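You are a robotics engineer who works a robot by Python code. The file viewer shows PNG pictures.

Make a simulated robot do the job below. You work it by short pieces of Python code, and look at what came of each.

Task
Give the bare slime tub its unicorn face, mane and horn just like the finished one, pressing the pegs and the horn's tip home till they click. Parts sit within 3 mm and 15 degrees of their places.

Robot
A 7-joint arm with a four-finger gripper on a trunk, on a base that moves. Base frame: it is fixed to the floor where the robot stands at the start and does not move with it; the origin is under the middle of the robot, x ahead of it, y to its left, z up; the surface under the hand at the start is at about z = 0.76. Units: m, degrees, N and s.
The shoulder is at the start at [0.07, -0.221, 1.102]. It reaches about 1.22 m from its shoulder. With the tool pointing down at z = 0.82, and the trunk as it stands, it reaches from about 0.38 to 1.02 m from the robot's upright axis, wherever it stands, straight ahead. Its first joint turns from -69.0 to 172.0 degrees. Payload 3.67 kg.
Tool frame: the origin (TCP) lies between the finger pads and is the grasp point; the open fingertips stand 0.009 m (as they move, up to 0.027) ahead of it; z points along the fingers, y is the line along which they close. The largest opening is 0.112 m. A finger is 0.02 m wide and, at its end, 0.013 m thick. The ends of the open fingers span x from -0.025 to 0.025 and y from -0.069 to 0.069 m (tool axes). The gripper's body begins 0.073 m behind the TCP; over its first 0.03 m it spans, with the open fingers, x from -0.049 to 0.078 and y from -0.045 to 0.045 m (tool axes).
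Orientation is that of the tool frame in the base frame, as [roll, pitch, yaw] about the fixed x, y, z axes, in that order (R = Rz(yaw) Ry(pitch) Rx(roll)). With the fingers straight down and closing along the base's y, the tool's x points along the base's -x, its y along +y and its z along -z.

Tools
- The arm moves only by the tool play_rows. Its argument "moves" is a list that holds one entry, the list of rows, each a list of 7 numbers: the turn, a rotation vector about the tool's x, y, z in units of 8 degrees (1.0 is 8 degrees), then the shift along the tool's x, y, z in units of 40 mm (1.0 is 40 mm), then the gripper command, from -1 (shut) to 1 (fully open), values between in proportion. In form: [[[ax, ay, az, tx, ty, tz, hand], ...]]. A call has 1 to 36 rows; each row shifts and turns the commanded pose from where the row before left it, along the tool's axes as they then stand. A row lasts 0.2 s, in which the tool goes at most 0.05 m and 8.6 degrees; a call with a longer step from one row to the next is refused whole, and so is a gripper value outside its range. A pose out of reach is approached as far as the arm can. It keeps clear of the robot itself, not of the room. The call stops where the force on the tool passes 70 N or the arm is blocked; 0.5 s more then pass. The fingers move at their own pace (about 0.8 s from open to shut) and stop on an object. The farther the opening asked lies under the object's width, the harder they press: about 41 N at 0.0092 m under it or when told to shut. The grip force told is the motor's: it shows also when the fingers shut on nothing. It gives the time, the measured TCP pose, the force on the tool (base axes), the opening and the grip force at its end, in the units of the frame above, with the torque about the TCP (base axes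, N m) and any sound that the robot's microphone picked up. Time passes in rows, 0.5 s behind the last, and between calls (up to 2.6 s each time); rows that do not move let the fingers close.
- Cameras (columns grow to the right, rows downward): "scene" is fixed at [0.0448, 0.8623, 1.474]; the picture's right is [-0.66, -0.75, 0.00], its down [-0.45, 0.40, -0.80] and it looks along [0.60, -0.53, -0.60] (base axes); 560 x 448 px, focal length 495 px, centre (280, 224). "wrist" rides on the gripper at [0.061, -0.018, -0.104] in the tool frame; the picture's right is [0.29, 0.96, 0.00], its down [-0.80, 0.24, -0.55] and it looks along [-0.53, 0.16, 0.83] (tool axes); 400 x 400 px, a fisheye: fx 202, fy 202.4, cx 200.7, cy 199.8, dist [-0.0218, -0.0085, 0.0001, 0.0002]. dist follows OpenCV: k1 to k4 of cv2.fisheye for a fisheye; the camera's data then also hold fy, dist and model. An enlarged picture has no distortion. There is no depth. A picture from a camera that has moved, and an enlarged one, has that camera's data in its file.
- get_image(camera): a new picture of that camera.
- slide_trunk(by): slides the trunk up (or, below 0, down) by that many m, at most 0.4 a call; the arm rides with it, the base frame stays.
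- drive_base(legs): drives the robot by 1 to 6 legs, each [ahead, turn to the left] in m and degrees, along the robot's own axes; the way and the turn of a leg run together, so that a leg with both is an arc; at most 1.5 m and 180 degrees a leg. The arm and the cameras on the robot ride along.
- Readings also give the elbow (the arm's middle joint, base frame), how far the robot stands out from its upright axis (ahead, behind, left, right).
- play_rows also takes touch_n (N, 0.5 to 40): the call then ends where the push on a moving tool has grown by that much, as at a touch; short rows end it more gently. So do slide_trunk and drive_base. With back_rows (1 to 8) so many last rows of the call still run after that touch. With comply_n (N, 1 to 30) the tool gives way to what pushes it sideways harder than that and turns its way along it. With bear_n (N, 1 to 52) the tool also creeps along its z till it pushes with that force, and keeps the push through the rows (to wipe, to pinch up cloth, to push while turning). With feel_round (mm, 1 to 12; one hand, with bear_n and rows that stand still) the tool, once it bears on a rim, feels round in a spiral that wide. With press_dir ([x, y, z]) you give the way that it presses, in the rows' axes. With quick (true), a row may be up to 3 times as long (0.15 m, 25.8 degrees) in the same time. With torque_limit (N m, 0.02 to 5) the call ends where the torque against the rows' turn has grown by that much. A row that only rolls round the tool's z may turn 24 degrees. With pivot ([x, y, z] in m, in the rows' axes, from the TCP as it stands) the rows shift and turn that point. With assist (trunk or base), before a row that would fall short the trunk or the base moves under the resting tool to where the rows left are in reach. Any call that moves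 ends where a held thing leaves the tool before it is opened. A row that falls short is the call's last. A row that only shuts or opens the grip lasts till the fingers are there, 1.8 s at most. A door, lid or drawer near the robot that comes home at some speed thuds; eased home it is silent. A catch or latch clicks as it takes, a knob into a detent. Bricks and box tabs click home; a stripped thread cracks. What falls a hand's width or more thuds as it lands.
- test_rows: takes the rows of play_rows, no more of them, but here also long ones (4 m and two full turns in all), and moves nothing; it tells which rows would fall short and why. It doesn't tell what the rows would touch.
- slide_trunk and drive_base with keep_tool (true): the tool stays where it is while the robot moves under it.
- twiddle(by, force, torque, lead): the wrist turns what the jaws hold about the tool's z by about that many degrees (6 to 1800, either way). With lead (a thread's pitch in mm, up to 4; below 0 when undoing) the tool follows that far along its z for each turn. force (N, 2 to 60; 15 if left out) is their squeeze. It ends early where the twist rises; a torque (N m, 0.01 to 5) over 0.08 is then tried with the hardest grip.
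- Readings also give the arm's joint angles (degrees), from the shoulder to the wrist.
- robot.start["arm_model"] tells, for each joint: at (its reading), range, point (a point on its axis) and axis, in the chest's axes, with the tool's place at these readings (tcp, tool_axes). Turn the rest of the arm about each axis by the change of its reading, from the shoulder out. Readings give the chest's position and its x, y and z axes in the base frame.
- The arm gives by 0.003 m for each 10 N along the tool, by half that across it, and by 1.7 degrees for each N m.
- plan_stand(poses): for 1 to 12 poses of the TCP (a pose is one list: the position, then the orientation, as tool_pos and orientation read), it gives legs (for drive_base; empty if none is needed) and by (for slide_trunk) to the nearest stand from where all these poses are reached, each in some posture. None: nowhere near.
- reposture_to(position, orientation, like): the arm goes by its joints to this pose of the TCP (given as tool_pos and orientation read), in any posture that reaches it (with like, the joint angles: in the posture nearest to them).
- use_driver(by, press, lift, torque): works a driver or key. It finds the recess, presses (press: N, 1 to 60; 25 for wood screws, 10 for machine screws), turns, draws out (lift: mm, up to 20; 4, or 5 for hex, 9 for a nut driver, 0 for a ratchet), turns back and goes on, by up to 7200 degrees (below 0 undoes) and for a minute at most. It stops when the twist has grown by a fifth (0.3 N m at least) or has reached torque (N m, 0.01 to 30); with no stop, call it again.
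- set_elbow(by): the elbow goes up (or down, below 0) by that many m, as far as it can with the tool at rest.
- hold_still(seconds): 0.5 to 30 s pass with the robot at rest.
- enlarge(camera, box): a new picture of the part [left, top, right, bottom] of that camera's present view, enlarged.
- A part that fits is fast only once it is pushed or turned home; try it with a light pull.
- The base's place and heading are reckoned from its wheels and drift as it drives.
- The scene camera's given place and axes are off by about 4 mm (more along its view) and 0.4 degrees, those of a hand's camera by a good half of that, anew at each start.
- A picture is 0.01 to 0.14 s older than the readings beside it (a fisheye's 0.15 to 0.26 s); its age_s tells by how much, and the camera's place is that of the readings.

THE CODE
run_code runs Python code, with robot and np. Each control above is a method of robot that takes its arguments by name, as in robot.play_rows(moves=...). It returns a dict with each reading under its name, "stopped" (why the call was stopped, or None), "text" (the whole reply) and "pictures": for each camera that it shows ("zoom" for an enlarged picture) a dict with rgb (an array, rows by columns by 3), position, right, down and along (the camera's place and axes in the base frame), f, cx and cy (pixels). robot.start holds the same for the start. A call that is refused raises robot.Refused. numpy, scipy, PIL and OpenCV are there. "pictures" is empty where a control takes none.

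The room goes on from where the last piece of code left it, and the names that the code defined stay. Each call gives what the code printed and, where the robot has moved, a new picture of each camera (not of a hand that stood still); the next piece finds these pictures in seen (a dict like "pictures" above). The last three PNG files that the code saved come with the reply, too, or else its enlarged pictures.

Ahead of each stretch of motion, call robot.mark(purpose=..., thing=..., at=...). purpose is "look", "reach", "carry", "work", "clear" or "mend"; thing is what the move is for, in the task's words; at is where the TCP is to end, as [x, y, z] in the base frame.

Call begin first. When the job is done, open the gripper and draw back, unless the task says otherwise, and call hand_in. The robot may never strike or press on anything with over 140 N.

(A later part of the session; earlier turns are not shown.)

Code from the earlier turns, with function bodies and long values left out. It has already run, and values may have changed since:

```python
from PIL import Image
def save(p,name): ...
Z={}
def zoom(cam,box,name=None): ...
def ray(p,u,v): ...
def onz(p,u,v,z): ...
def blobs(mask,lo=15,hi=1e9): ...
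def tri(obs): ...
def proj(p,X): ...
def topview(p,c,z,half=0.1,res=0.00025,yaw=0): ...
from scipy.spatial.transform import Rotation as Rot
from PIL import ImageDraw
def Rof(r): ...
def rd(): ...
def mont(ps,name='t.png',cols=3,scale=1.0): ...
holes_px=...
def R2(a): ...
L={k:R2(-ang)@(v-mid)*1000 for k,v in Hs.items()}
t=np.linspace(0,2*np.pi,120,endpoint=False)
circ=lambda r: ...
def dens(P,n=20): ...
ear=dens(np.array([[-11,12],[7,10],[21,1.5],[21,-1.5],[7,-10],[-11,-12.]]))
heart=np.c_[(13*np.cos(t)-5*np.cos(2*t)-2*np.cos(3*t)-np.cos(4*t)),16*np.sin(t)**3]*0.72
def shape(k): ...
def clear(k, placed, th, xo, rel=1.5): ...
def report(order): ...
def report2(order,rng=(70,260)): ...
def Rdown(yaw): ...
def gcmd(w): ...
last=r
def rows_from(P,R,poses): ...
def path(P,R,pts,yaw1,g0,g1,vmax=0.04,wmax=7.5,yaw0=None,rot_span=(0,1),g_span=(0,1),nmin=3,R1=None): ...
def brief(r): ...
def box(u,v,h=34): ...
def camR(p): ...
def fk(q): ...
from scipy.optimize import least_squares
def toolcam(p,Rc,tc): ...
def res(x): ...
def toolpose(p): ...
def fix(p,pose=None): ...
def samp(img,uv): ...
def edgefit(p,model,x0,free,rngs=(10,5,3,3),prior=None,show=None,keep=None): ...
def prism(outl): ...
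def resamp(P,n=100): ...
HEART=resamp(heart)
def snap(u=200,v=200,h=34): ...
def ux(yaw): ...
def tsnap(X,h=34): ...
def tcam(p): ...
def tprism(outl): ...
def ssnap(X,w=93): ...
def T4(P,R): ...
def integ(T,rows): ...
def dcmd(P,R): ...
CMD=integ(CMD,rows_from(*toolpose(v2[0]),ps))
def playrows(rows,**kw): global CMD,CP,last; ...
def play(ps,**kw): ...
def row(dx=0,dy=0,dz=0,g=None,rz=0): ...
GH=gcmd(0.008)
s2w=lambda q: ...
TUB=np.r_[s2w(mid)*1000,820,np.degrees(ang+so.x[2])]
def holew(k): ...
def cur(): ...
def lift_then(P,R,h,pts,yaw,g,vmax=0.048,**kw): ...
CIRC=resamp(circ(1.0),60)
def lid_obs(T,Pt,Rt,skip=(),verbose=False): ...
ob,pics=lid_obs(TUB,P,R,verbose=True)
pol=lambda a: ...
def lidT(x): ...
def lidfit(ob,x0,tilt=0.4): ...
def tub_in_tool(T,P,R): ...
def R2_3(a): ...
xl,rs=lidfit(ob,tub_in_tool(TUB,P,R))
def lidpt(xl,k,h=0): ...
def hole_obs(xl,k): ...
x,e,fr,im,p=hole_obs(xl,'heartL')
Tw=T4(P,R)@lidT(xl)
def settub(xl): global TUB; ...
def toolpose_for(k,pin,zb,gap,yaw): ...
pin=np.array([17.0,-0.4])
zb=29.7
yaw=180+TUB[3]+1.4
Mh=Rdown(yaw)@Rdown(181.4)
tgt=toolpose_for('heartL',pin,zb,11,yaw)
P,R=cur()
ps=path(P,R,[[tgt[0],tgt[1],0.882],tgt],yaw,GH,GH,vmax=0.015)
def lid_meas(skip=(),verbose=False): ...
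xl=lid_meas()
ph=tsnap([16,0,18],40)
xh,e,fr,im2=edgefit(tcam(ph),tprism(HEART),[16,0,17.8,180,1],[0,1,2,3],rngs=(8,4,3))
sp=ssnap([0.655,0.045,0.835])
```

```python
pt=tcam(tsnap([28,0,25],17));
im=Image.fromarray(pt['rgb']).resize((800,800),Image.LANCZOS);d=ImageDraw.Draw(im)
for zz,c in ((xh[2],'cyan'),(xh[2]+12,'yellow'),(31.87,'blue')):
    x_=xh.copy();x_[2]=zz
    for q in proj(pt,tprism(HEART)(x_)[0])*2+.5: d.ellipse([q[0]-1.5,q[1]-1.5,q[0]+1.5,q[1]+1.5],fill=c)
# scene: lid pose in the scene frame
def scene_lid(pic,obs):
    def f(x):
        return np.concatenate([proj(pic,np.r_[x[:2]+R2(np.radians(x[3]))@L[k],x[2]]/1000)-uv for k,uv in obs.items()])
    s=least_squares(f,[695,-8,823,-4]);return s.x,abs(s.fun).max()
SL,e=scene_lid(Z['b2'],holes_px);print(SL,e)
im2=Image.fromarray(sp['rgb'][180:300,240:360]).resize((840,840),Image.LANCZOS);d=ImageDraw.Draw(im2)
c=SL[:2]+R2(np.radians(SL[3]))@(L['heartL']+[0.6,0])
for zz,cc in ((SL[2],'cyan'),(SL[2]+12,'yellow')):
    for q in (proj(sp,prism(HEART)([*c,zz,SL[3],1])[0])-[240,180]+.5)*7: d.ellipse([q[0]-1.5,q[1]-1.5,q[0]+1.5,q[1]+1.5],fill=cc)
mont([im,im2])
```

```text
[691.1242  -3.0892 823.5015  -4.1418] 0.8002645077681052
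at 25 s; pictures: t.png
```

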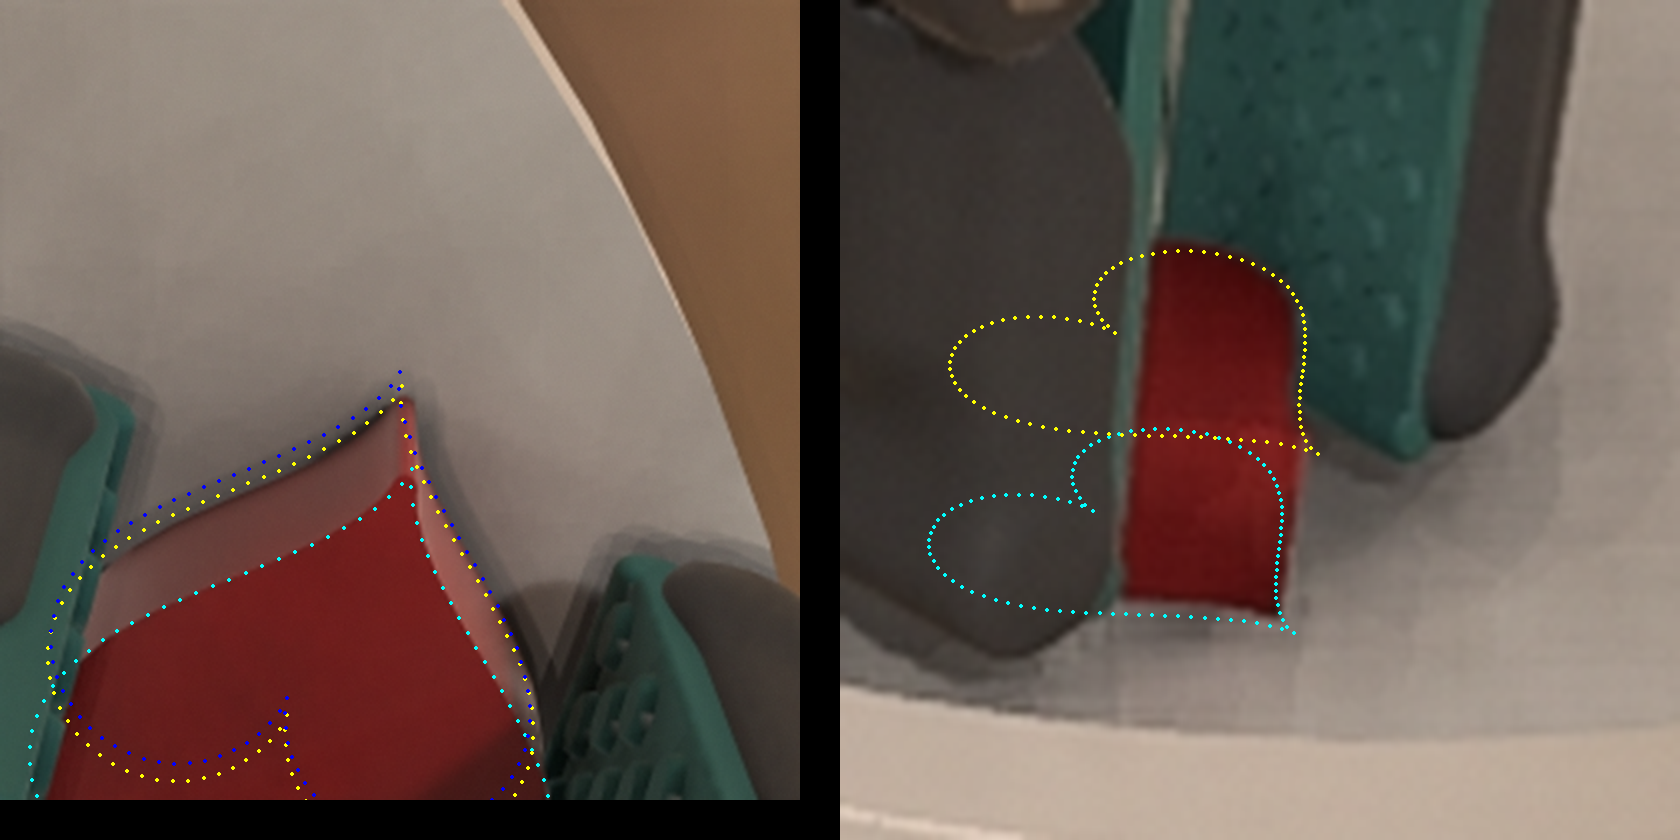

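```python
CMD[2,3]=(TUB[2]+0.7+xl[2])/1000-0.0005
print(CMD[:3,3])
playrows([row(dz=-1.6,g=GH),row(g=GH),row(g=GH)])
xl=lid_meas();print('heartL in tool',lidpt(xl,'heartL'))
```

```text
[0.6784 0.0558 0.8567]
t 25.3 pos [0.678, 0.0555, 0.8557] ori [-180.0, -0.3, 177.2] F [-1.3, 1.2, -2.1] T [-0.03, -0.01, -0.01] open 0.023 grip 40.9 stop None
    mean force: [-1.4, 1.55, -1.79]
    joint angles: [153.7, 25.1, -44.5, 120.4, 5.2, -24.2, -18.1]
    joints allow a turn about the tool's z of: [240.0, -190.0]
   cam-pose [678.5  54.9 855.5] [-179.92   -0.26  177.16] actual-cmd [ 0.15 -0.83 -2.78] [-0.06  0.26  0.05]
lid ['earL', 'earR', 'teal', 'red', 'green', 'heartR', 'muzzle', 'eyeR'] [ -26.32  -48.89   31.78 -178.64   -0.16   -0.27] maxres 0.04 shift [-0.11  0.57 -1.87 -0.04 -0.16 -0.27]
heartL in tool [16.5275  0.1349 31.8468]
at 25 s; pictures: scene, wrist, 132_zoom.png, 133_zoom.png, 134_zoom.png
```

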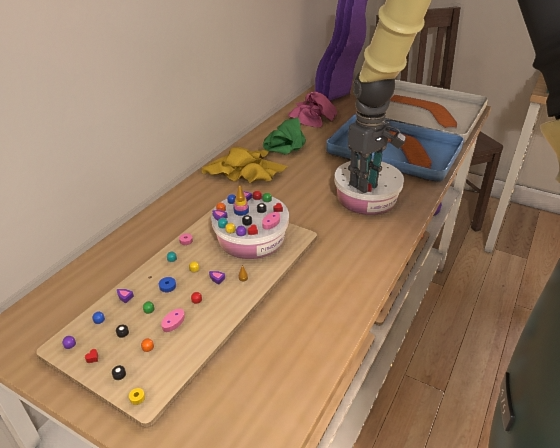

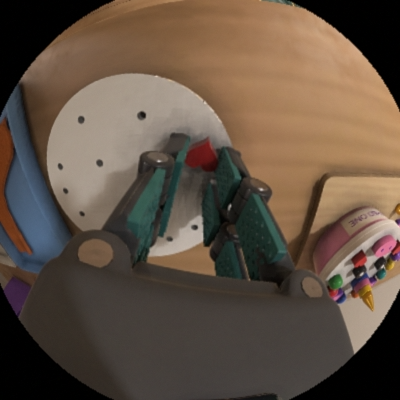

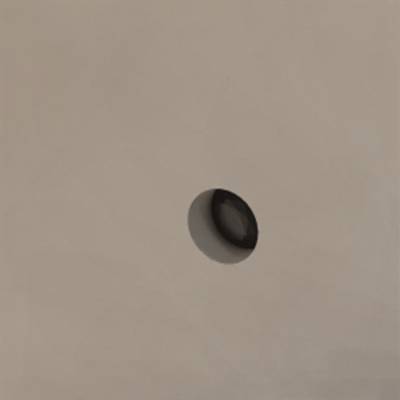

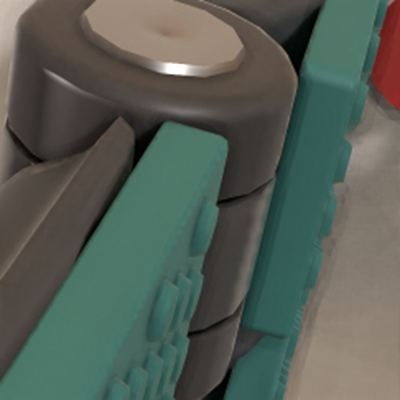

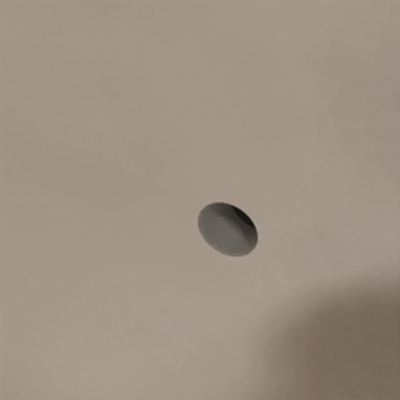

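```python
from scipy.spatial import ConvexHull
def revpts(prof,n=48):
    a=np.linspace(0,2*np.pi,n,endpoint=False)
    return np.vstack([np.c_[r*np.cos(a),r*np.sin(a),np.full(n,h)] for r,h in prof])
def beadprof(r,hc,hd): return [(r,0)]+[(r*np.cos(q),hc+hd*np.sin(q)) for q in np.linspace(0,np.pi/2*0.98,10)]
def silfit(p,pts,x0,free,rngs=(8,5,3,3),up=1,N_=90,mask=None):
    """pts(x)->local 3D mm pts (z up); x[:3] base position mm"""
    x=np.array(x0,float)
    W_=lambda x:(pts(x)*[1,1,up]+x[:3])/1000
    for rg in rngs:
        uv=proj(p,W_(x));hv=ConvexHull(uv).vertices;hv=np.r_[hv,hv[:1]]
        s=np.r_[0,np.cumsum(np.linalg.norm(np.diff(uv[hv],axis=0),axis=1))];u=np.linspace(0,s[-1],N_,endpoint=False)
        i=np.searchsorted(s,u,side='right')-1;f=((u-s[i])/(s[i+1]-s[i]))[:,None]
        model=lambda x:[(lambda Q:Q[hv[i]]*(1-f)+Q[hv[i+1]]*f)(W_(x))]
        keep=None if mask is None else mask(model(x)[0]*1000-x[:3])
        x,e,fr,im=edgefit(p,model,x,free,rngs=(rg,),keep=keep)
    return x,e,fr,im
bead=lambda x:revpts(beadprof(x[3],x[4],x[5]))
ims=[]
for nm,p,u,v in (('red',Z['e'],484,190),('green',Z['e'],216,245),('purple',Z['f'],75,100),('teal',Z['d'],65,185)):
    x,e,fr,im=silfit(p,bead,[*onz(p,u,v,0.776)[:2]*1000,771,10,11,6],[0,1,3,4,5]);print(nm,x.round(2),e,fr)
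    ims.append(im.crop((u*2-100,v*2-110,u*2+100,v*2+90)).resize((400,400)))
eyem=lambda x:revpts([(x[3],0),(x[3],x[4]-1.2),(x[3]-0.35,x[4]-0.35),(x[3]-1.2,x[4])])
for nm,p,u,v in (('eye',Z['f'],341,262),('eye',Z['e'],69,378)):
    x,e,fr,im=silfit(p,eyem,[*onz(p,u,v,0.776)[:2]*1000,771,10.7,13],[0,1,3,4]);print(nm,x.round(2),e,fr)
    ims.append(im.crop((u*2-100,v*2-110,u*2+100,v*2+90)).resize((400,400)))
cyl=lambda x:revpts([(x[3],0),(x[3],x[4])])
for nm,p,u,v,r_ in (('yring',Z['f'],436,381,12),('bring',Z['e'],321,110,17),('pring',Z['d'],145,80,14.5)):
    x,e,fr,im=silfit(p,cyl,[*onz(p,u,v,0.776)[:2]*1000,771,r_,10],[0,1,3,4]);print(nm,x.round(2),e,fr)
    ims.append(im.crop((u*2-120,v*2-120,u*2+120,v*2+120)).resize((400,400)))
tipm=lambda x:revpts([(x[3],0),(x[3],x[4]),(1.5,x[5])])
p=Z['d'];u,v=465,275
x,e,fr,im=silfit(p,tipm,[*onz(p,466,297,0.771)[:2]*1000,771,9.5,8,34],[0,1,3,4,5]);print('tip',x.round(2),e,fr)
ims.append(im.crop((u*2-120,v*2-120,u*2+120,v*2+120)).resize((400,400)))
mont(ims,cols=5,scale=0.8)
```

```text
red [665.51 532.76 771.    10.4    7.49  10.21] 0.2117966538183144 0.9666666666666667
green [704.29 615.96 771.    10.39   7.53  10.44] 0.2301263048483782 1.0
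purple [723.32 763.86 771.    10.45   7.43  10.39] 0.12518036909057992 1.0
teal [802.84 504.7  771.    10.38   7.98   9.37] 0.23270776028219325 1.0
eye [605.67 727.38 771.    10.84  11.82] 0.20525488943116305 1.0
eye [684.44 680.77 771.    10.83  11.85] 0.23196642481408608 1.0
yring [545.19 726.63 771.    11.88  10.95] 0.21920045966906979 0.9555555555555556
bring [735.18 555.98 771.    16.89  10.67] 0.22697670122564467 0.9888888888888889
pring [833.68 448.84 771.    14.21  11.21] 0.19115784394621033 0.9555555555555556
tip [653.71 426.92 771.     9.48   8.86  33.06] 0.22529560788929345 0.8333333333333334
at 25 s; pictures: t.png
```

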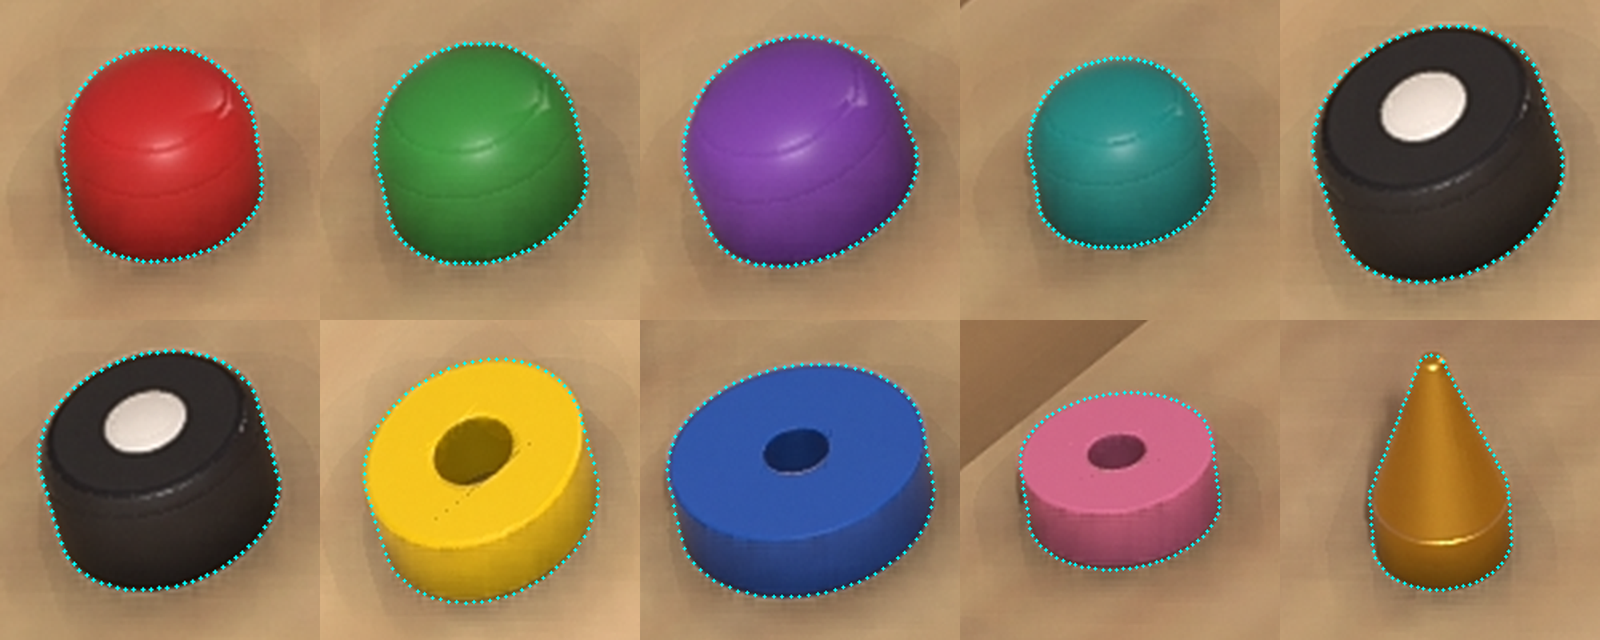

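```python
BEAD=revpts(beadprof(10.45,7.5,10.3));EYE=eyem([0,0,0,10.9,11.9])
EARIN=resamp(np.array([[4.95,6.7],[17.7,5.0],[26.1,0],[17.7,-5.0],[4.95,-6.7]])-[11,0],80)
MUZ=resamp(np.c_[15*np.cos(t),26.5*np.sin(t)],100)
pa=Z['a2'];ims=[];fb={}
for k,u,v,mdl in (('red',320,110,BEAD),('green',380,123,BEAD),('purple',224,324,BEAD),('yellow',160,307,BEAD),('eyeL',260,260,EYE),('eyeR',347,187,EYE)):
    x,e,fr,im=silfit(pa,lambda x:mdl,[*onz(pa,u,v,0.839)[:2]*1000,834],[0,1]);fb[k]=x[:2];print(k,x.round(2),round(e,2),fr)
so2=least_squares(lambda x:np.concatenate([x[:2]+x[3]*R2(np.radians(x[2]))@L[k]-v for k,v in fb.items()]),[750,335,15,1]);FT=so2.x;print(FT,so2.fun.round(2))
for k,u,v,o in (('earL',98,215,EARIN),('heartL',295,300,HEART),('heartR',445,167,HEART),('muzzle',405,246,MUZ)):
    x,e,fr,im=edgefit(pa,prism(o),[*(FT[:2]+FT[3]*R2(np.radians(FT[2]))@L[k]),846,FT[2],1],[0,1,3,4],rngs=(6,4,3,2))
    print(k,x.round(2),round(e,2),fr,'origin rel. hole',(R2(-np.radians(FT[2]))@(x[:2]-FT[:2])/FT[3]-L[k]).round(2))
    ims.append(im.crop((u*2-150,v*2-150,u*2+150,v*2+150)))
# board map in the scene frame
SB={}
for k,p,u,v,mdl in (('red',Z['e'],484,190,BEAD),('green',Z['e'],216,245,BEAD),('purple',Z['f'],75,100,BEAD),('teal',Z['d'],65,185,BEAD),('yellow',Z['d'],191,240,BEAD),('orange',Z['f'],494,114,BEAD),('blue',Z['c'],131,221,BEAD),('eye2',Z['f'],341,262,EYE),('eye1',Z['e'],69,378,EYE)):
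    x,e,fr,im=silfit(p,lambda x:mdl,[*onz(p,u,v,0.776)[:2]*1000,771],[0,1]);SB[k]=x[:2]
SB.update(yring=np.array([545.19,726.63]),bring=np.array([735.18,555.98]),pring=np.array([833.68,448.84]),tip=np.array([653.71,426.92]))
for k,p,u,v,o in (('heart1',Z['e'],213,48,HEART),('heart2',Z['f'],196,157,HEART),('ear1',Z['d'],325,281,EARIN),('ear2',Z['e'],86,160,EARIN),('muzzle',Z['e'],352,297,MUZ)):
    x,e,fr,im=edgefit(p,prism(o),[*onz(p,u,v,0.783)[:2]*1000,783,17,1],[0,1,3,4],rngs=(6,4,3,2));SB[k]=x[:2];print(k,x.round(2),round(e,2),fr)
    ims.append(im.crop((u*2-150,v*2-150,u*2+150,v*2+150)))
for k,v in SB.items(): print(k,v.round(1),(R2(-np.radians(17.5))@(v-SB['red'])).round(1))
mont(ims,cols=5)
```

```text
red [790.07 276.07 834.  ] 0.25 0.8444444444444444
green [768.2  264.55 834.  ] 0.25 0.8555555555555555
purple [709.28 385.1  834.  ] 0.25 0.9666666666666667
yellow [731.59 395.88 834.  ] 0.26 0.9888888888888889
eyeL [730.24 352.41 834.  ] 0.25 0.9333333333333333
eyeR [744.75 300.24 834.  ] 0.26 0.9777777777777777
[748.8435 329.7781  15.5773   1.0003] [ 0.25 -0.2   0.05  0.03 -0.01 -0.    0.13 -0.28 -0.21  0.16 -0.22  0.29]
earL [781.24 385.54 846.    15.36   1.01] 0.02 1.0 origin rel. hole [-0.84  0.  ]
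heartL [694.95 364.47 846.    16.61   1.  ] 0.23 0.79 origin rel. hole [ 1.41 -0.13]
heartR [720.76 271.75 846.    16.31   1.01] 0.07 0.81 origin rel. hole [ 1.38 -0.34]
muzzle [694.93 314.53 846.    15.93   1.  ] 0.02 0.95 origin rel. hole [-0.01 -0.21]
heart1 [783.92 569.93 783.    18.42   1.01] 0.23 0.94
heart2 [665.57 746.05 783.    17.79   1.01] 0.25 0.94
ear1 [684.67 467.45 783.    17.22   1.  ] 0.03 1.0
ear2 [762.39 633.88 783.    17.02   1.  ] 0.03 1.0
muzzle [645.35 597.71 783.    17.1    0.99] 0.03 1.0
red [665.5 532.8] [0. 0.]
green [704.4 615.9] [62.1 67.6]
purple [723.3 763.9] [124.6 203. ]
teal [802.8 504.7] [122.5 -68. ]
yellow [743.9 486.5] [ 60.8 -67.7]
orange [625.6 662.5] [  0.9 135.7]
blue [743.6 699.1] [124.5 135.1]
eye2 [605.6 727.4] [  1.4 203.6]
eye1 [684.4 680.8] [ 62.6 135.4]
yring [545.2 726.6] [-56.4 221.1]
bring [735.2 556. ] [73.4  1.2]
pring [833.7 448.8] [ 135.2 -130.6]
tip [653.7 426.9] [-43.1 -97.4]
heart1 [783.9 569.9] [124.1  -0.2]
heart2 [665.6 746. ] [ 64.2 203.4]
ear1 [684.7 467.5] [ -1.4 -68.1]
ear2 [762.4 633.9] [122.8  67.3]
muzzle [645.3 597.7] [ 0.3 68. ]
at 25 s; pictures: t.png
```

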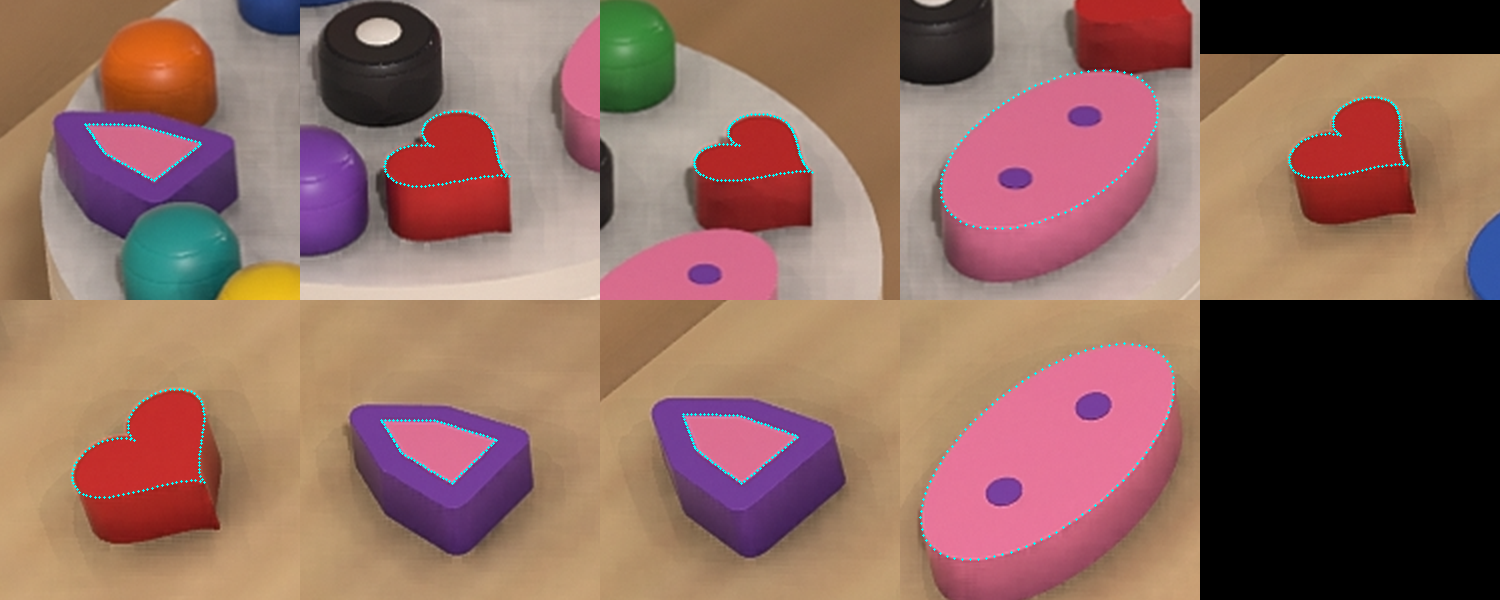

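```python
HEART=resamp(heart)*1.01+[1.25,0];EARIN=EARIN-[1.0,0]
for k in ('heart1','heart2'): SB[k]=SB[k]-1.25*ux(17.1)
for k in ('ear1','ear2'): SB[k]=SB[k]+1.0*ux(17.1)
OFF=np.array([12.0,6.4]);BZ=770.6
def boardw(k): return (SB['heart1']+OFF+(SB[k]-SB['heart1'])*1.003)/1000
RAD=dict(bring=17,pring=14.3,yring=12,tip=9.5);
def pshape(k):
    if k.startswith('ear'): return ear-[1,0]
    if k.startswith('heart'): return HEART
    if k=='muzzle': return MUZ
    if k.startswith('eye'): return circ(11)
    return circ(RAD.get(k,10.5))
def pheight(k): return 34 if k=='tip' else 11 if k.endswith('ring') else 12.3 if k.startswith(('ear','heart','muz','eye')) else 17.5
onboard=set(SB)-{'heart1'};placed=['heartL'];hornh=[46]
def obstacles(excl=()):
    O={}
    def col(Q,z0,z1): return np.vstack([np.c_[Q,np.full(len(Q),z)] for z in np.linspace(z0,z1,max(2,int((z1-z0)/4)+1))])
    for k in onboard:
        if k not in excl: O['b_'+k]=col(pshape(k)[::2]@R2(np.radians(17.1)).T+boardw(k)*1000,BZ,BZ+pheight(k))
    for k in placed:
        if k not in excl: O['t_'+k]=col(pshape(k)[::2]@R2(np.radians(TUB[3])).T+holew(k)*1000,TUB[2],TUB[2]+pheight(k))
    if 'post' not in excl: O['post']=col(circ(3.7 if hornh[0]==46 else 17)[::4]+holew('post')*1000,TUB[2],TUB[2]+hornh[0])
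    fc=FT[:2]+OFF+[0,1]
    O['fin']=np.vstack([col(circ(86)+fc,770,836)]+[col(circ(r_)+fc,850,855) for r_ in (80,65,50,35,20)])
    O['finhorn']=col(circ(17)[::4]+fc+24*ux(15.6),835,905)
    return O
def boxdist(Q,lo,hi):
    d=np.maximum(np.array(lo)-Q,Q-np.array(hi));return np.where((d<0).all(1),d.max(1),np.linalg.norm(np.maximum(d,0),axis=1))
def check(ps,excl=(),held=None,w=None):
    O=obstacles(excl);P,R=cur();seq=[(P,R,ps[0][2])]+list(ps);worst={}
    for (p0,r0,g0),(p1,r1,g1) in zip(seq[:-1],seq[1:]):
        for f in (0.25,0.5,0.75,1):
            p=p0+(p1-p0)*f;r_=r0@Rot.from_rotvec(Rot.from_matrix(r0.T@r1).as_rotvec()*f).as_matrix()
            hw=(w if w else (g1+1)*56)/2
            for k,Q in O.items():
                if np.linalg.norm(Q[0,:2]-p[:2]*1000)>260: continue
                q=(Q-p*1000)@r_;qa=np.c_[abs(q[:,0]),abs(q[:,1]),q[:,2]]
                d=min(boxdist(qa,[5,hw,-12],[25,hw+14,27]).min(),boxdist(qa,[5,hw,-75],[25,hw+22,-12]).min(),boxdist(q,[-50,-46,-200],[90,46,-73]).min())
                if held is not None: d=min(d,boxdist(q,[held[0]-held[1],-held[1],10],[held[0]+held[1],held[1],40]).min()+(held[1]*0.3))
                worst[k]=min(worst.get(k,99),d)
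    print('   clearance',{k:round(float(v),1) for k,v in sorted(worst.items(),key=lambda kv:kv[1])[:5]})
    return min(worst.values())
def travel_z(a,b):
    fc=(FT[:2]+OFF+24*ux(15.6))/1000;d=b[:2]-a[:2];u=np.clip((fc-a[:2])@d/(d@d),0,1)
    return 0.975 if np.linalg.norm(a[:2]+u*d-fc)<0.085 else 0.945
def plan_pick(k,yaw,xo,zg,wrel,wopen):
    P,R=cur();tgt=np.r_[boardw(k)-xo/1000*ux(yaw),zg];zt=travel_z(P,tgt)
    ps=[(P,R,gcmd(wrel))]+path(P,R,[[P[0],P[1],zt],[tgt[0],tgt[1],zt],tgt],yaw,gcmd(wrel),gcmd(wopen),vmax=0.048,rot_span=(0.12,0.8),g_span=(0.15,0.5))
    print('rows',len(ps),'zt',zt,robot.test_rows(moves=[rows_from(P,R,ps)])['text'])
    return ps,tgt,check(ps,excl=(k,placed[-1]))
ps,tgt,c=plan_pick('heart2',197.1,16.5,0.8015,0.030,0.038)
assert c>3
P,R=cur()
robot.mark(purpose='clear',thing='heart cheek peg',at=[float(P[0]),float(P[1]),0.93])
playrows(rows_from(P,R,ps[:1]))
robot.mark(purpose='reach',thing='second heart cheek peg',at=tgt.tolist())
play(ps[1:])
def fit_flat(o,x0,free=(0,1,2,3),h=40):
    p=tcam(tsnap(x0[:3],h));x,e,fr,im=edgefit(p,tprism(o),x0,list(free),rngs=(20,12,8,4,3));print('   part in tool',x.round(2),round(e,2),round(fr,2));return x,im
xh,im=fit_flat(HEART,[16.5,0,18.7,180,1])
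sp=ssnap([0.69,0,0.83]);mont([im,Image.fromarray(sp['rgb']).resize((1000,800),Image.LANCZOS)])
```

```text
rows 23 zt 0.945 every row is in reach
   clearance {'b_purple': 17.3, 'b_eye1': 24.2, 'post': 24.7, 'b_blue': 30.2, 'b_eye2': 45.4}
t 25.9 pos [0.6785, 0.0548, 0.8576] ori [-179.6, 0.1, 177.1] F [0.6, 0.2, 0.3] T [-0.02, 0.03, -0.02] open 0.0296 grip 0.0 stop None
    mean force: [-0.63, 0.54, -0.68]
    joint angles: [153.6, 24.9, -44.5, 120.5, 5.2, -23.8, -18.1]
    joints allow a turn about the tool's z of: [240.0, -190.0]
   cam-pose [678.2  55.8 856. ] [-179.7    -0.01  177.16] actual-cmd [-0.21  0.04 -2.28] [-0.3   0.02  0.05]
t 30.7 pos [0.6915, 0.7588, 0.8012] ori [180.0, 0.3, -163.1] F [0.4, 0.6, 0.4] T [-0.03, -0.02, 0.02] open 0.0389 grip 0.1 stop None
    joint angles: [126.3, -13.2, 1.9, 86.7, 9.8, -39.0, 20.6]
    joints allow a turn about the tool's z of: [40.0, -240.0]
   cam-pose [691.8 757.1 799.7] [-179.97    0.16 -162.95] actual-cmd [ 0.05 -0.33 -1.83] [ 0.02 -0.16 -0.05]
   err mm [ 0.05 -0.33 -1.83]
   part in tool [ 16.3    0.58  20.25 180.24   1.  ] 0.42 0.74
at 31 s; pictures: scene, wrist, t.png
```

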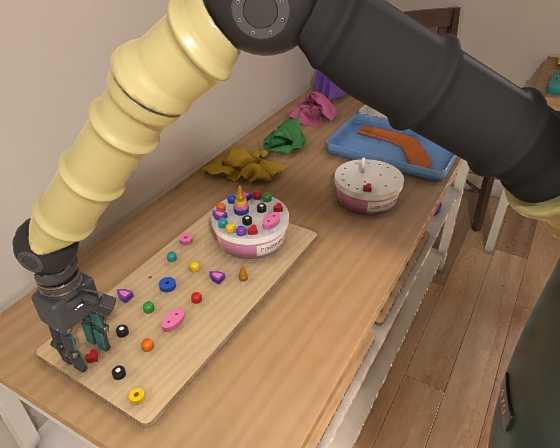

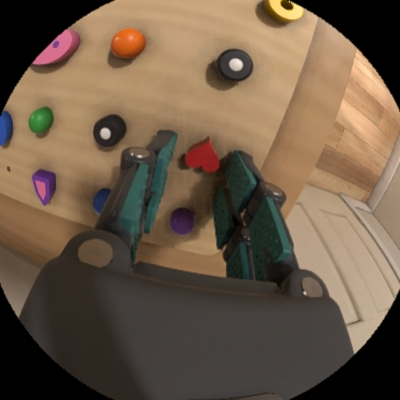

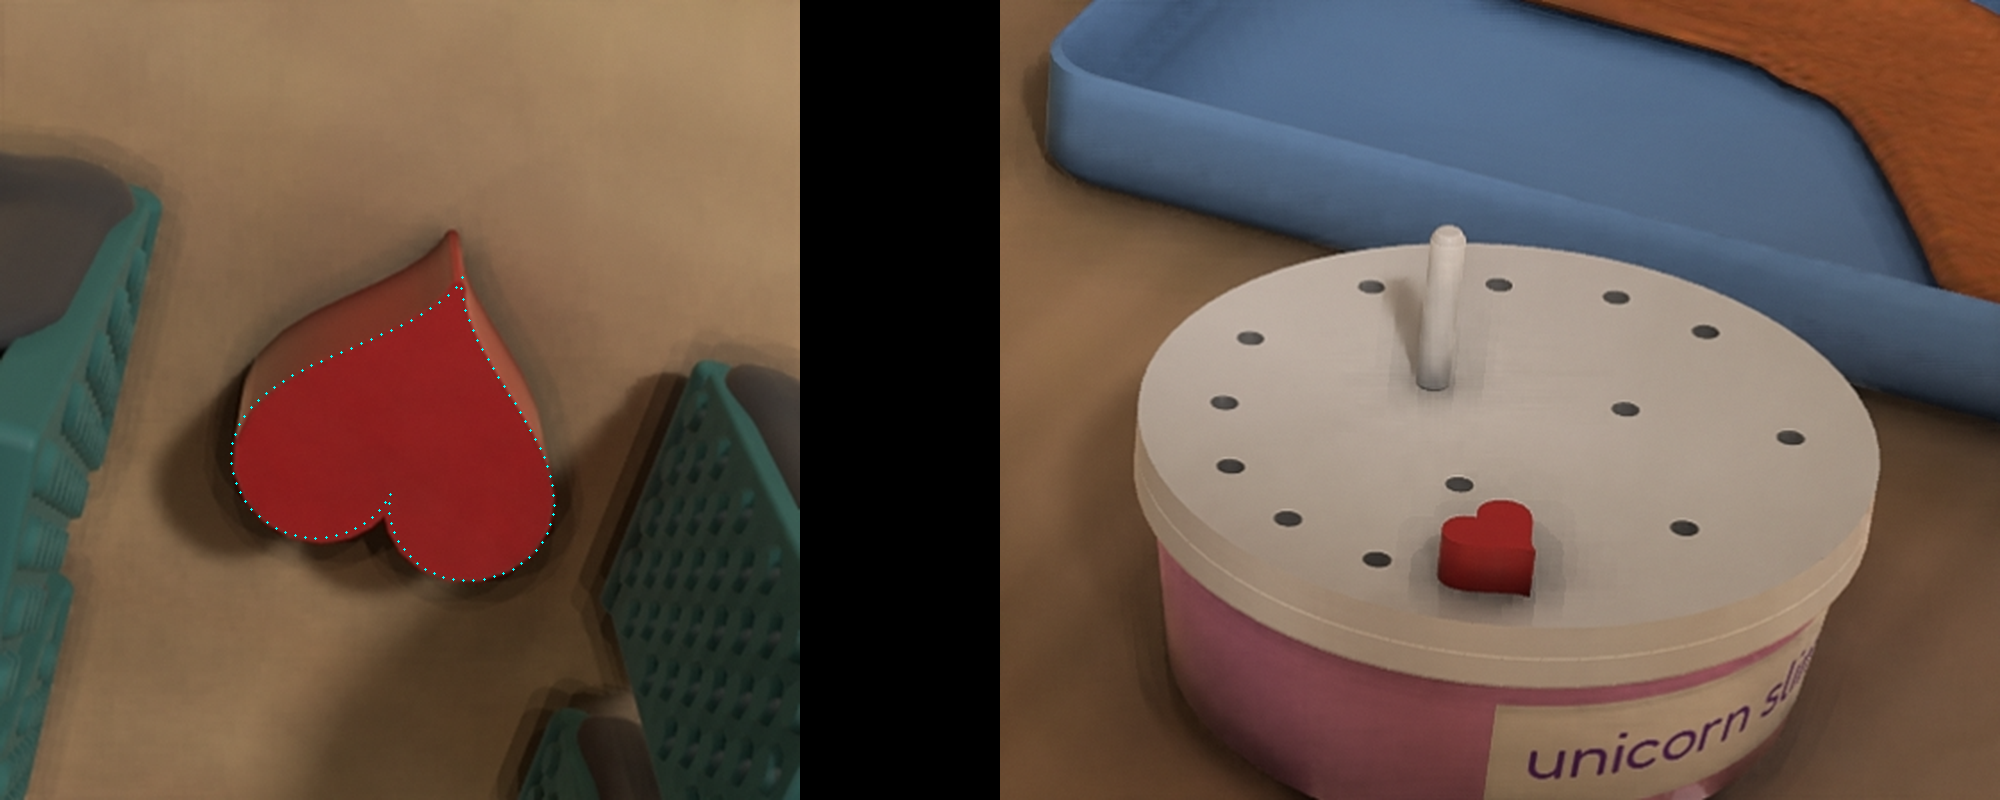

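```python
def scene_check(k,pic,o):
    c=SL[:2]+R2(np.radians(SL[3]))@L[k]
    def m(x): return prism(o)([*(c+x[0]*ux(SL[3])*0+x[1]*ux(SL[3]+90)*0),x[2],x[3],1])
    x,e,fr,im=edgefit(pic,m,[0,0,SL[2]+12,SL[3]],[2,3],rngs=(6,4,3,2));print('   scene',k,'top over lid',round(x[2]-SL[2],2),'yaw',round(x[3]-SL[3],1),round(e,2),fr);return im
scene_check('heartL',sp,HEART)
def grip(xh,xo,ztop,wmid,w,y0=-0.2):
    global GH
    GH=gcmd(max(w-0.014,0))
    d=[xh[0]-xo,xh[1]-y0,xh[2]-ztop];print('   correct',np.round(d,2))
    playrows([row(*d,gcmd(wmid)),row(g=GH)])
def plan_place(k,pin,zb,gap,yaw,heldr=11,w=21,mid=None):
    P,R=cur();tgt=toolpose_for(k,pin,zb,gap,yaw);zt=travel_z(P,tgt)+0.005
    up=[(P+[0,0,0.004],R,GH)]
    ps=up+path(up[-1][0],R,[[P[0],P[1],zt],[tgt[0],tgt[1],zt],tgt],yaw,GH,GH,vmax=0.048,rot_span=(0.15,0.8))
    print('rows',len(ps),'zt',zt,robot.test_rows(moves=[rows_from(P,R,ps)])['text'])
    return ps,tgt,check(ps,held=(pin[0],heldr),w=w)
grip(xh,16.5,19.0,0.032,0.023)
onboard.discard('heart2')
xh,im=fit_flat(HEART,[16.5,-0.3,19,180,1])
pin=xh[:2].copy();zb=xh[2]+12.3
ps,tgt,c=plan_place('heartR',pin,zb,14,180+TUB[3]+(xh[3]-180),w=23)
assert c>2 and abs(last['opening']-0.023)<0.003
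robot.mark(purpose='carry',thing='second heart cheek peg',at=tgt.tolist())
play(ps)
xl=lid_meas(skip=placed);print('hole in tool',lidpt(xl,'heartR'))
xh,im=fit_flat(HEART,xh)
sp=ssnap([0.69,0,0.83]);mont([im,Image.fromarray(sp['rgb']).resize((1000,800),Image.LANCZOS)])
```

```text
scene heartL top over lid 12.49 yaw 4.0 0.32 0.55
   correct [-0.2   0.78  1.25]
t 31.6 pos [0.6916, 0.7584, 0.7998] ori [180.0, 0.3, -163.1] F [-0.8, -0.5, 0.2] T [0.01, -0.03, 0.01] open 0.0229 grip 40.7 stop None
    joint angles: [126.2, -13.3, 1.9, 86.6, 9.8, -38.9, 20.7]
    joints allow a turn about the tool's z of: [40.0, -240.0]
   cam-pose [691.2 758.  799.3] [ 179.96    0.11 -162.91] actual-cmd [-0.58 -0.31 -0.92] [ 0.07 -0.09 -0.01]
   part in tool [ 16.57  -0.1   16.4  179.54   1.  ] 0.36 0.67
rows 25 zt 0.95 every row is in reach
   clearance {'b_purple': 12.4, 'post': 27.7, 'b_eye1': 32.4, 'b_blue': 37.4, 'b_eye2': 43.1}
t 37.7 pos [0.6712, -0.0406, 0.8671] ori [-179.8, -0.1, 175.2] F [-1.0, 0.6, 0.9] T [0.01, 0.04, 0.0] open 0.0229 grip 41.0 stop None
    joint angles: [159.1, 30.2, -53.3, 116.8, 0.1, -26.9, -20.7]
    joints allow a turn about the tool's z of: [250.0, -170.0]
   cam-pose [671.6 -40.6 866.7] [-179.81    0.09  175.24] actual-cmd [ 0.49  0.22 -0.59] [-0.19 -0.07 -0.02]
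   err mm [ 0.49  0.22 -0.59]
lid ['blue', 'earR', 'yellow', 'purple', 'muzzle', 'eyeL'] [-27.87  47.98  41.21 179.42  -0.22   0.07] maxres 0.04 shift [-0.82 -0.27 -1.5  -0.13 -0.22  0.07]
hole in tool [15.6422 -0.4647 41.34  ]
   part in tool [ 16.42  -0.2   16.58 180.3    1.  ] 0.34 0.69
at 38 s; pictures: scene, wrist, t.png
```

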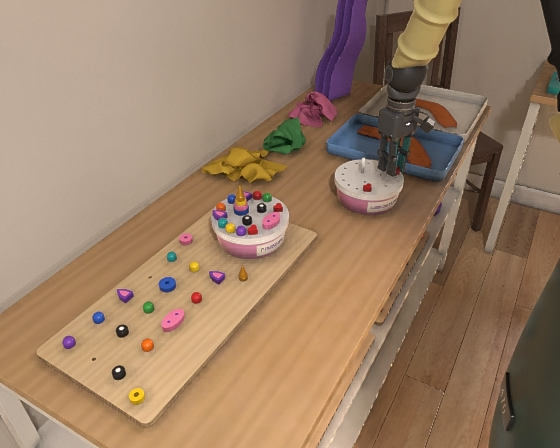

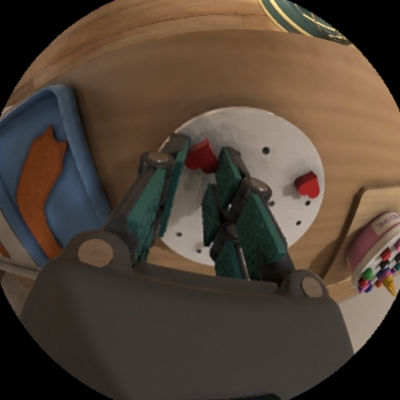

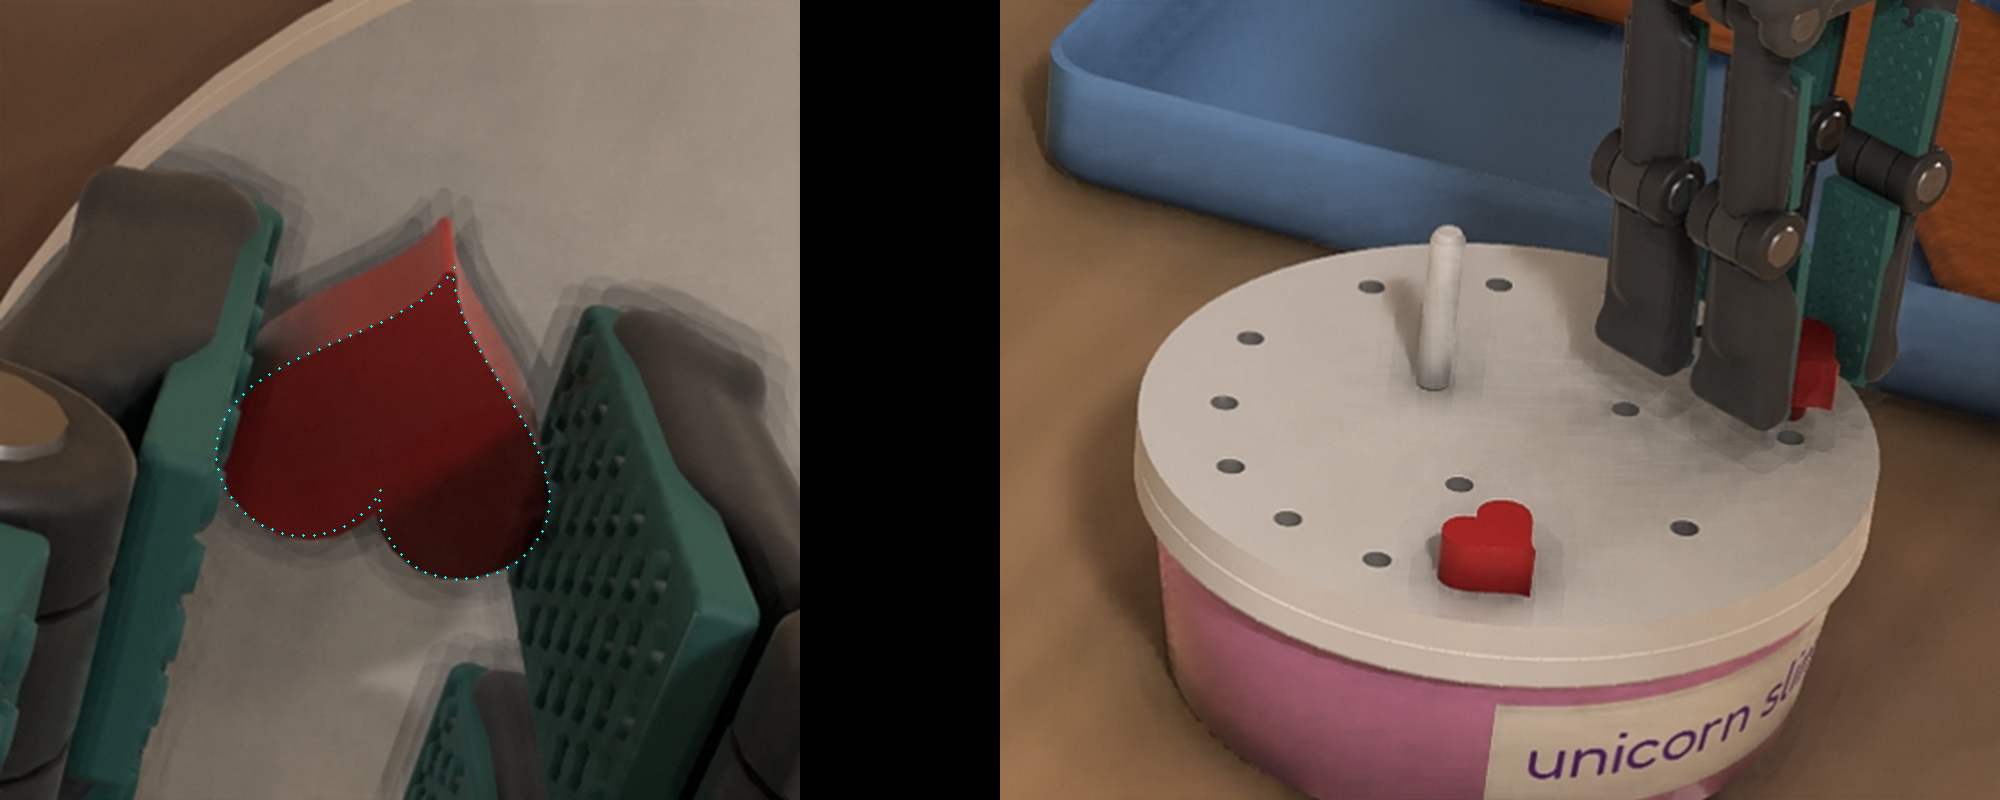

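```python
ZL=825.3
def sync(xl):
    CMD[2,3]=(ZL+xl[2])/1000;settub(xl)
def press(k,xl,pin,zb,touch=14,rz=0,pull=1.7,extra=7):
    global CMD
    sync(xl);h=lidpt(xl,k);d=h[2]-zb;dx,dy=h[:2]-pin
    print('   press: shift',round(dx,2),round(dy,2),'to home',round(d,1))
    P,R=cur();robot.mark(purpose='work',thing=NAME[k],at=[float(P[0]),float(P[1]),float(P[2]-d/1000)])
    first=max(min(d-10,3),0.5);n=int(np.ceil((d-first-2)/3));rest=extra+2
    rows=[row(dx,dy,first,GH,rz)]+[row(dz=(d-first-2)/n,g=GH)]*n+[row(dz=rest/5,g=GH)]*5+[row(dz=-pull,g=GH),row(g=GH),row(g=GH)]
    playrows(rows,touch_n=touch,back_rows=3)
    CMD[2,3]=P[2]-d/1000
    x2=lid_meas(skip=placed+[k]);h2=lidpt(x2,k);print('   hole in tool',h2.round(2),'went',round(h[2]-h2[2],2))
    CMD[2,3]=(ZL+x2[2]+0.8)/1000
    return x2
NAME=dict(heartL='heart cheek peg',heartR='second heart cheek peg',muzzle='muzzle peg',eyeL='left eye peg',eyeR='right eye peg',earL='left ear peg',earR='right ear peg',**{c:c+' mane peg' for c in 'purple yellow teal green red blue orange'.split()})
x2=press('heartR',xl,np.array([15.95,-0.15]),30.3)
save(ssnap([0.69,0,0.83]),'t.png')
```

```text
press: shift -0.31 -0.31 to home 11.0
t 40.3 pos [0.672, -0.0422, 0.8527] ori [-179.7, -0.1, 175.3] F [0.6, -1.1, 7.4] T [-0.03, 0.04, 0.04] open 0.0229 grip 40.8 stop None
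    mean force: [0.65, -1.13, 6.87]
    joint angles: [158.1, 31.5, -52.8, 116.5, 0.0, -25.7, -20.8]
    joints allow a turn about the tool's z of: [250.0, -180.0]
   cam-pose [671.9 -41.9 853.2] [-179.75   -0.06  175.25] actual-cmd [ 0.54 -0.73  2.99] [-0.25  0.08 -0.  ]
lid ['blue', 'earR', 'yellow', 'purple', 'muzzle', 'eyeL'] [-26.69  48.46  28.09 179.28  -0.33   0.09] maxres 0.03 shift [ 0.87  0.16 -2.08 -0.14 -0.33  0.09]
   hole in tool [16.7  -0.09 28.3 ] went 13.04
at 40 s; pictures: scene, wrist, t.png
```

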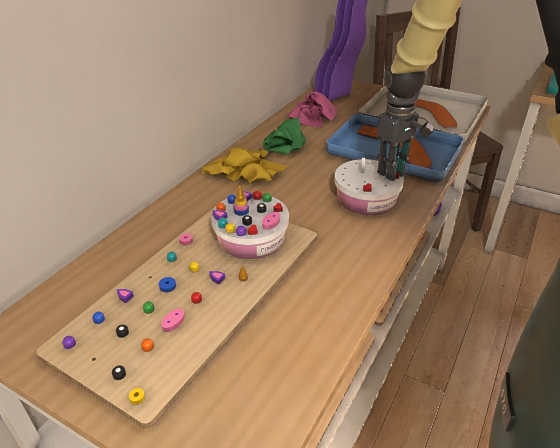

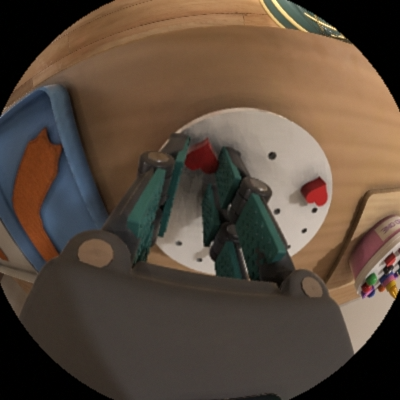

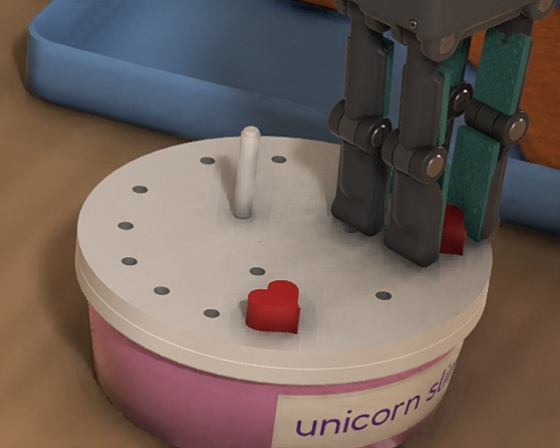

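```python
xh2,im=fit_flat(HEART,xh)
sp=ssnap([0.65,-0.05,0.83])
c=SL[:2]+R2(np.radians(SL[3]))@L['heartR'];u,v=proj(sp,np.r_[c,SL[2]+6]/1000).astype(int)
im2=Image.fromarray(sp['rgb'][v-60:v+60,u-60:u+60]).resize((840,840),Image.LANCZOS);d=ImageDraw.Draw(im2)
for zz,cc in ((SL[2],'cyan'),(SL[2]+12,'yellow')):
    for q in (proj(sp,prism(HEART)([*c,zz,SL[3],1])[0])-[u-60,v-60]+.5)*7: d.ellipse([q[0]-1.5,q[1]-1.5,q[0]+1.5,q[1]+1.5],fill=cc)
c=SL[:2]+R2(np.radians(SL[3]))@L['heartL'];u,v=proj(sp,np.r_[c,SL[2]+6]/1000).astype(int)
im3=Image.fromarray(sp['rgb'][v-60:v+60,u-60:u+60]).resize((840,840),Image.LANCZOS);d=ImageDraw.Draw(im3)
for zz,cc in ((SL[2],'cyan'),(SL[2]+12,'yellow')):
    for q in (proj(sp,prism(HEART)([*c,zz,SL[3],1])[0])-[u-60,v-60]+.5)*7: d.ellipse([q[0]-1.5,q[1]-1.5,q[0]+1.5,q[1]+1.5],fill=cc)
mont([im,im2,im3],scale=0.75)
```

```text
part in tool [ 16.4   -0.2   16.63 179.95   1.  ] 0.38 0.71
at 40 s; pictures: t.png
```

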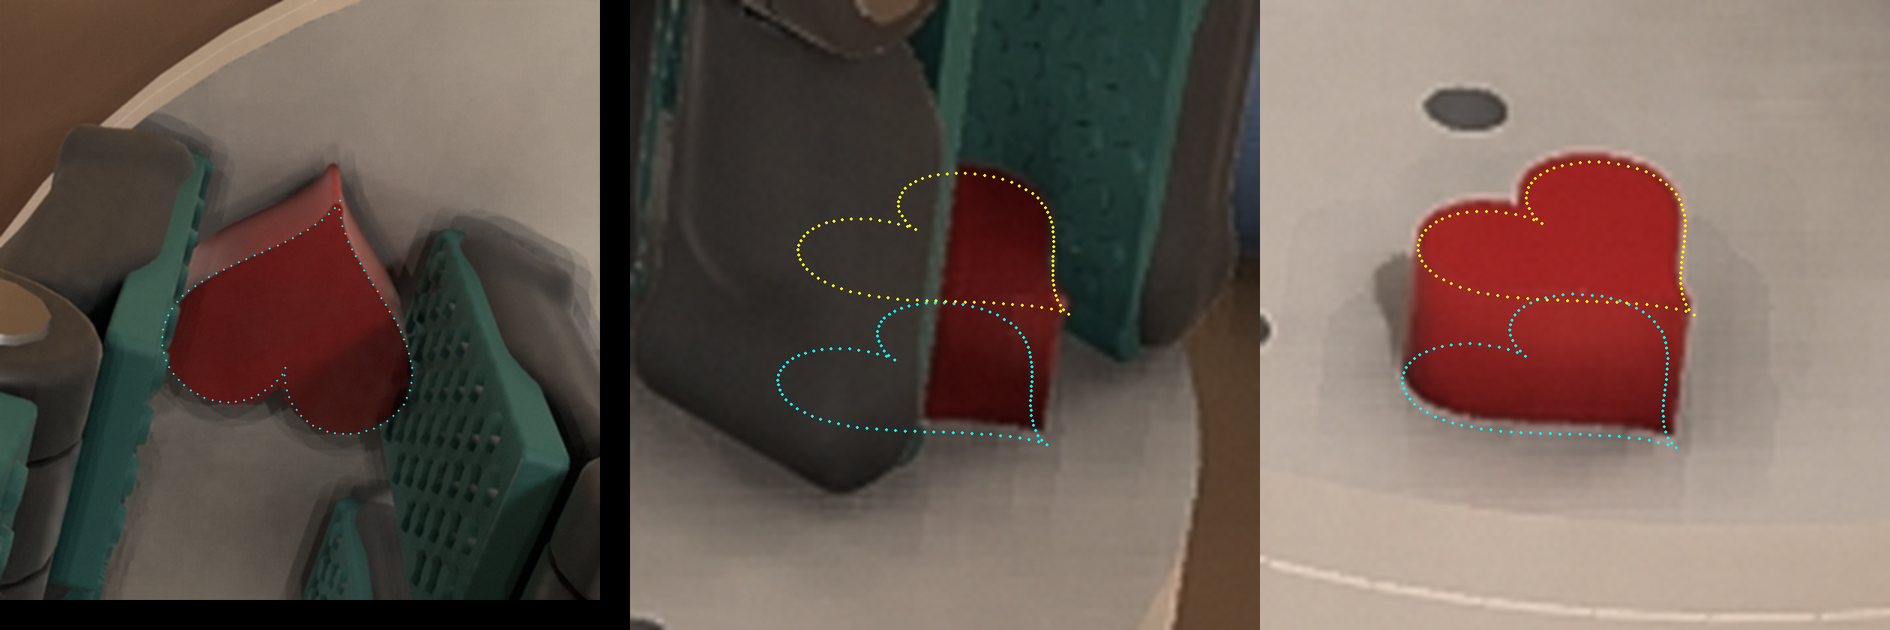

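```python
playrows([row(dz=1.5,g=GH)]*5+[row(dz=-1.7,g=GH),row(g=GH),row(g=GH)],touch_n=11,back_rows=3)
x2=lid_meas(skip=placed+['heartR']);print(lidpt(x2,'heartR'))
xh2,im=fit_flat(HEART,xh);im.save('t.png')
```

```text
t 42.5 pos [0.672, -0.041, 0.8551] ori [-179.8, -0.1, 175.2] F [0.6, -0.8, 0.7] T [0.02, 0.0, -0.03] open 0.0229 grip 41.0 stop None
    mean force: [0.09, 0.46, -0.16]
    joint angles: [158.3, 31.4, -52.9, 116.5, 0.0, -25.9, -20.8]
    joints allow a turn about the tool's z of: [250.0, -170.0]
    a touch in row 5; it went on from row 6
   cam-pose [672.1 -41.5 854. ] [-179.84   -0.09  175.27] actual-cmd [ 0.69 -0.34  5.57] [-0.16  0.1   0.01]
lid ['earR', 'yellow', 'purple', 'muzzle', 'eyeL'] [-27.01  48.36  28.57 179.07  -0.23   0.09] maxres 0.03 shift [ 0.55  0.06  5.49 -0.35 -0.23  0.09]
[16.2062 -0.3518 28.7028]
   part in tool [ 16.4   -0.2   16.66 179.93   1.  ] 0.4 0.69
at 42 s; pictures: scene, wrist, t.png
```

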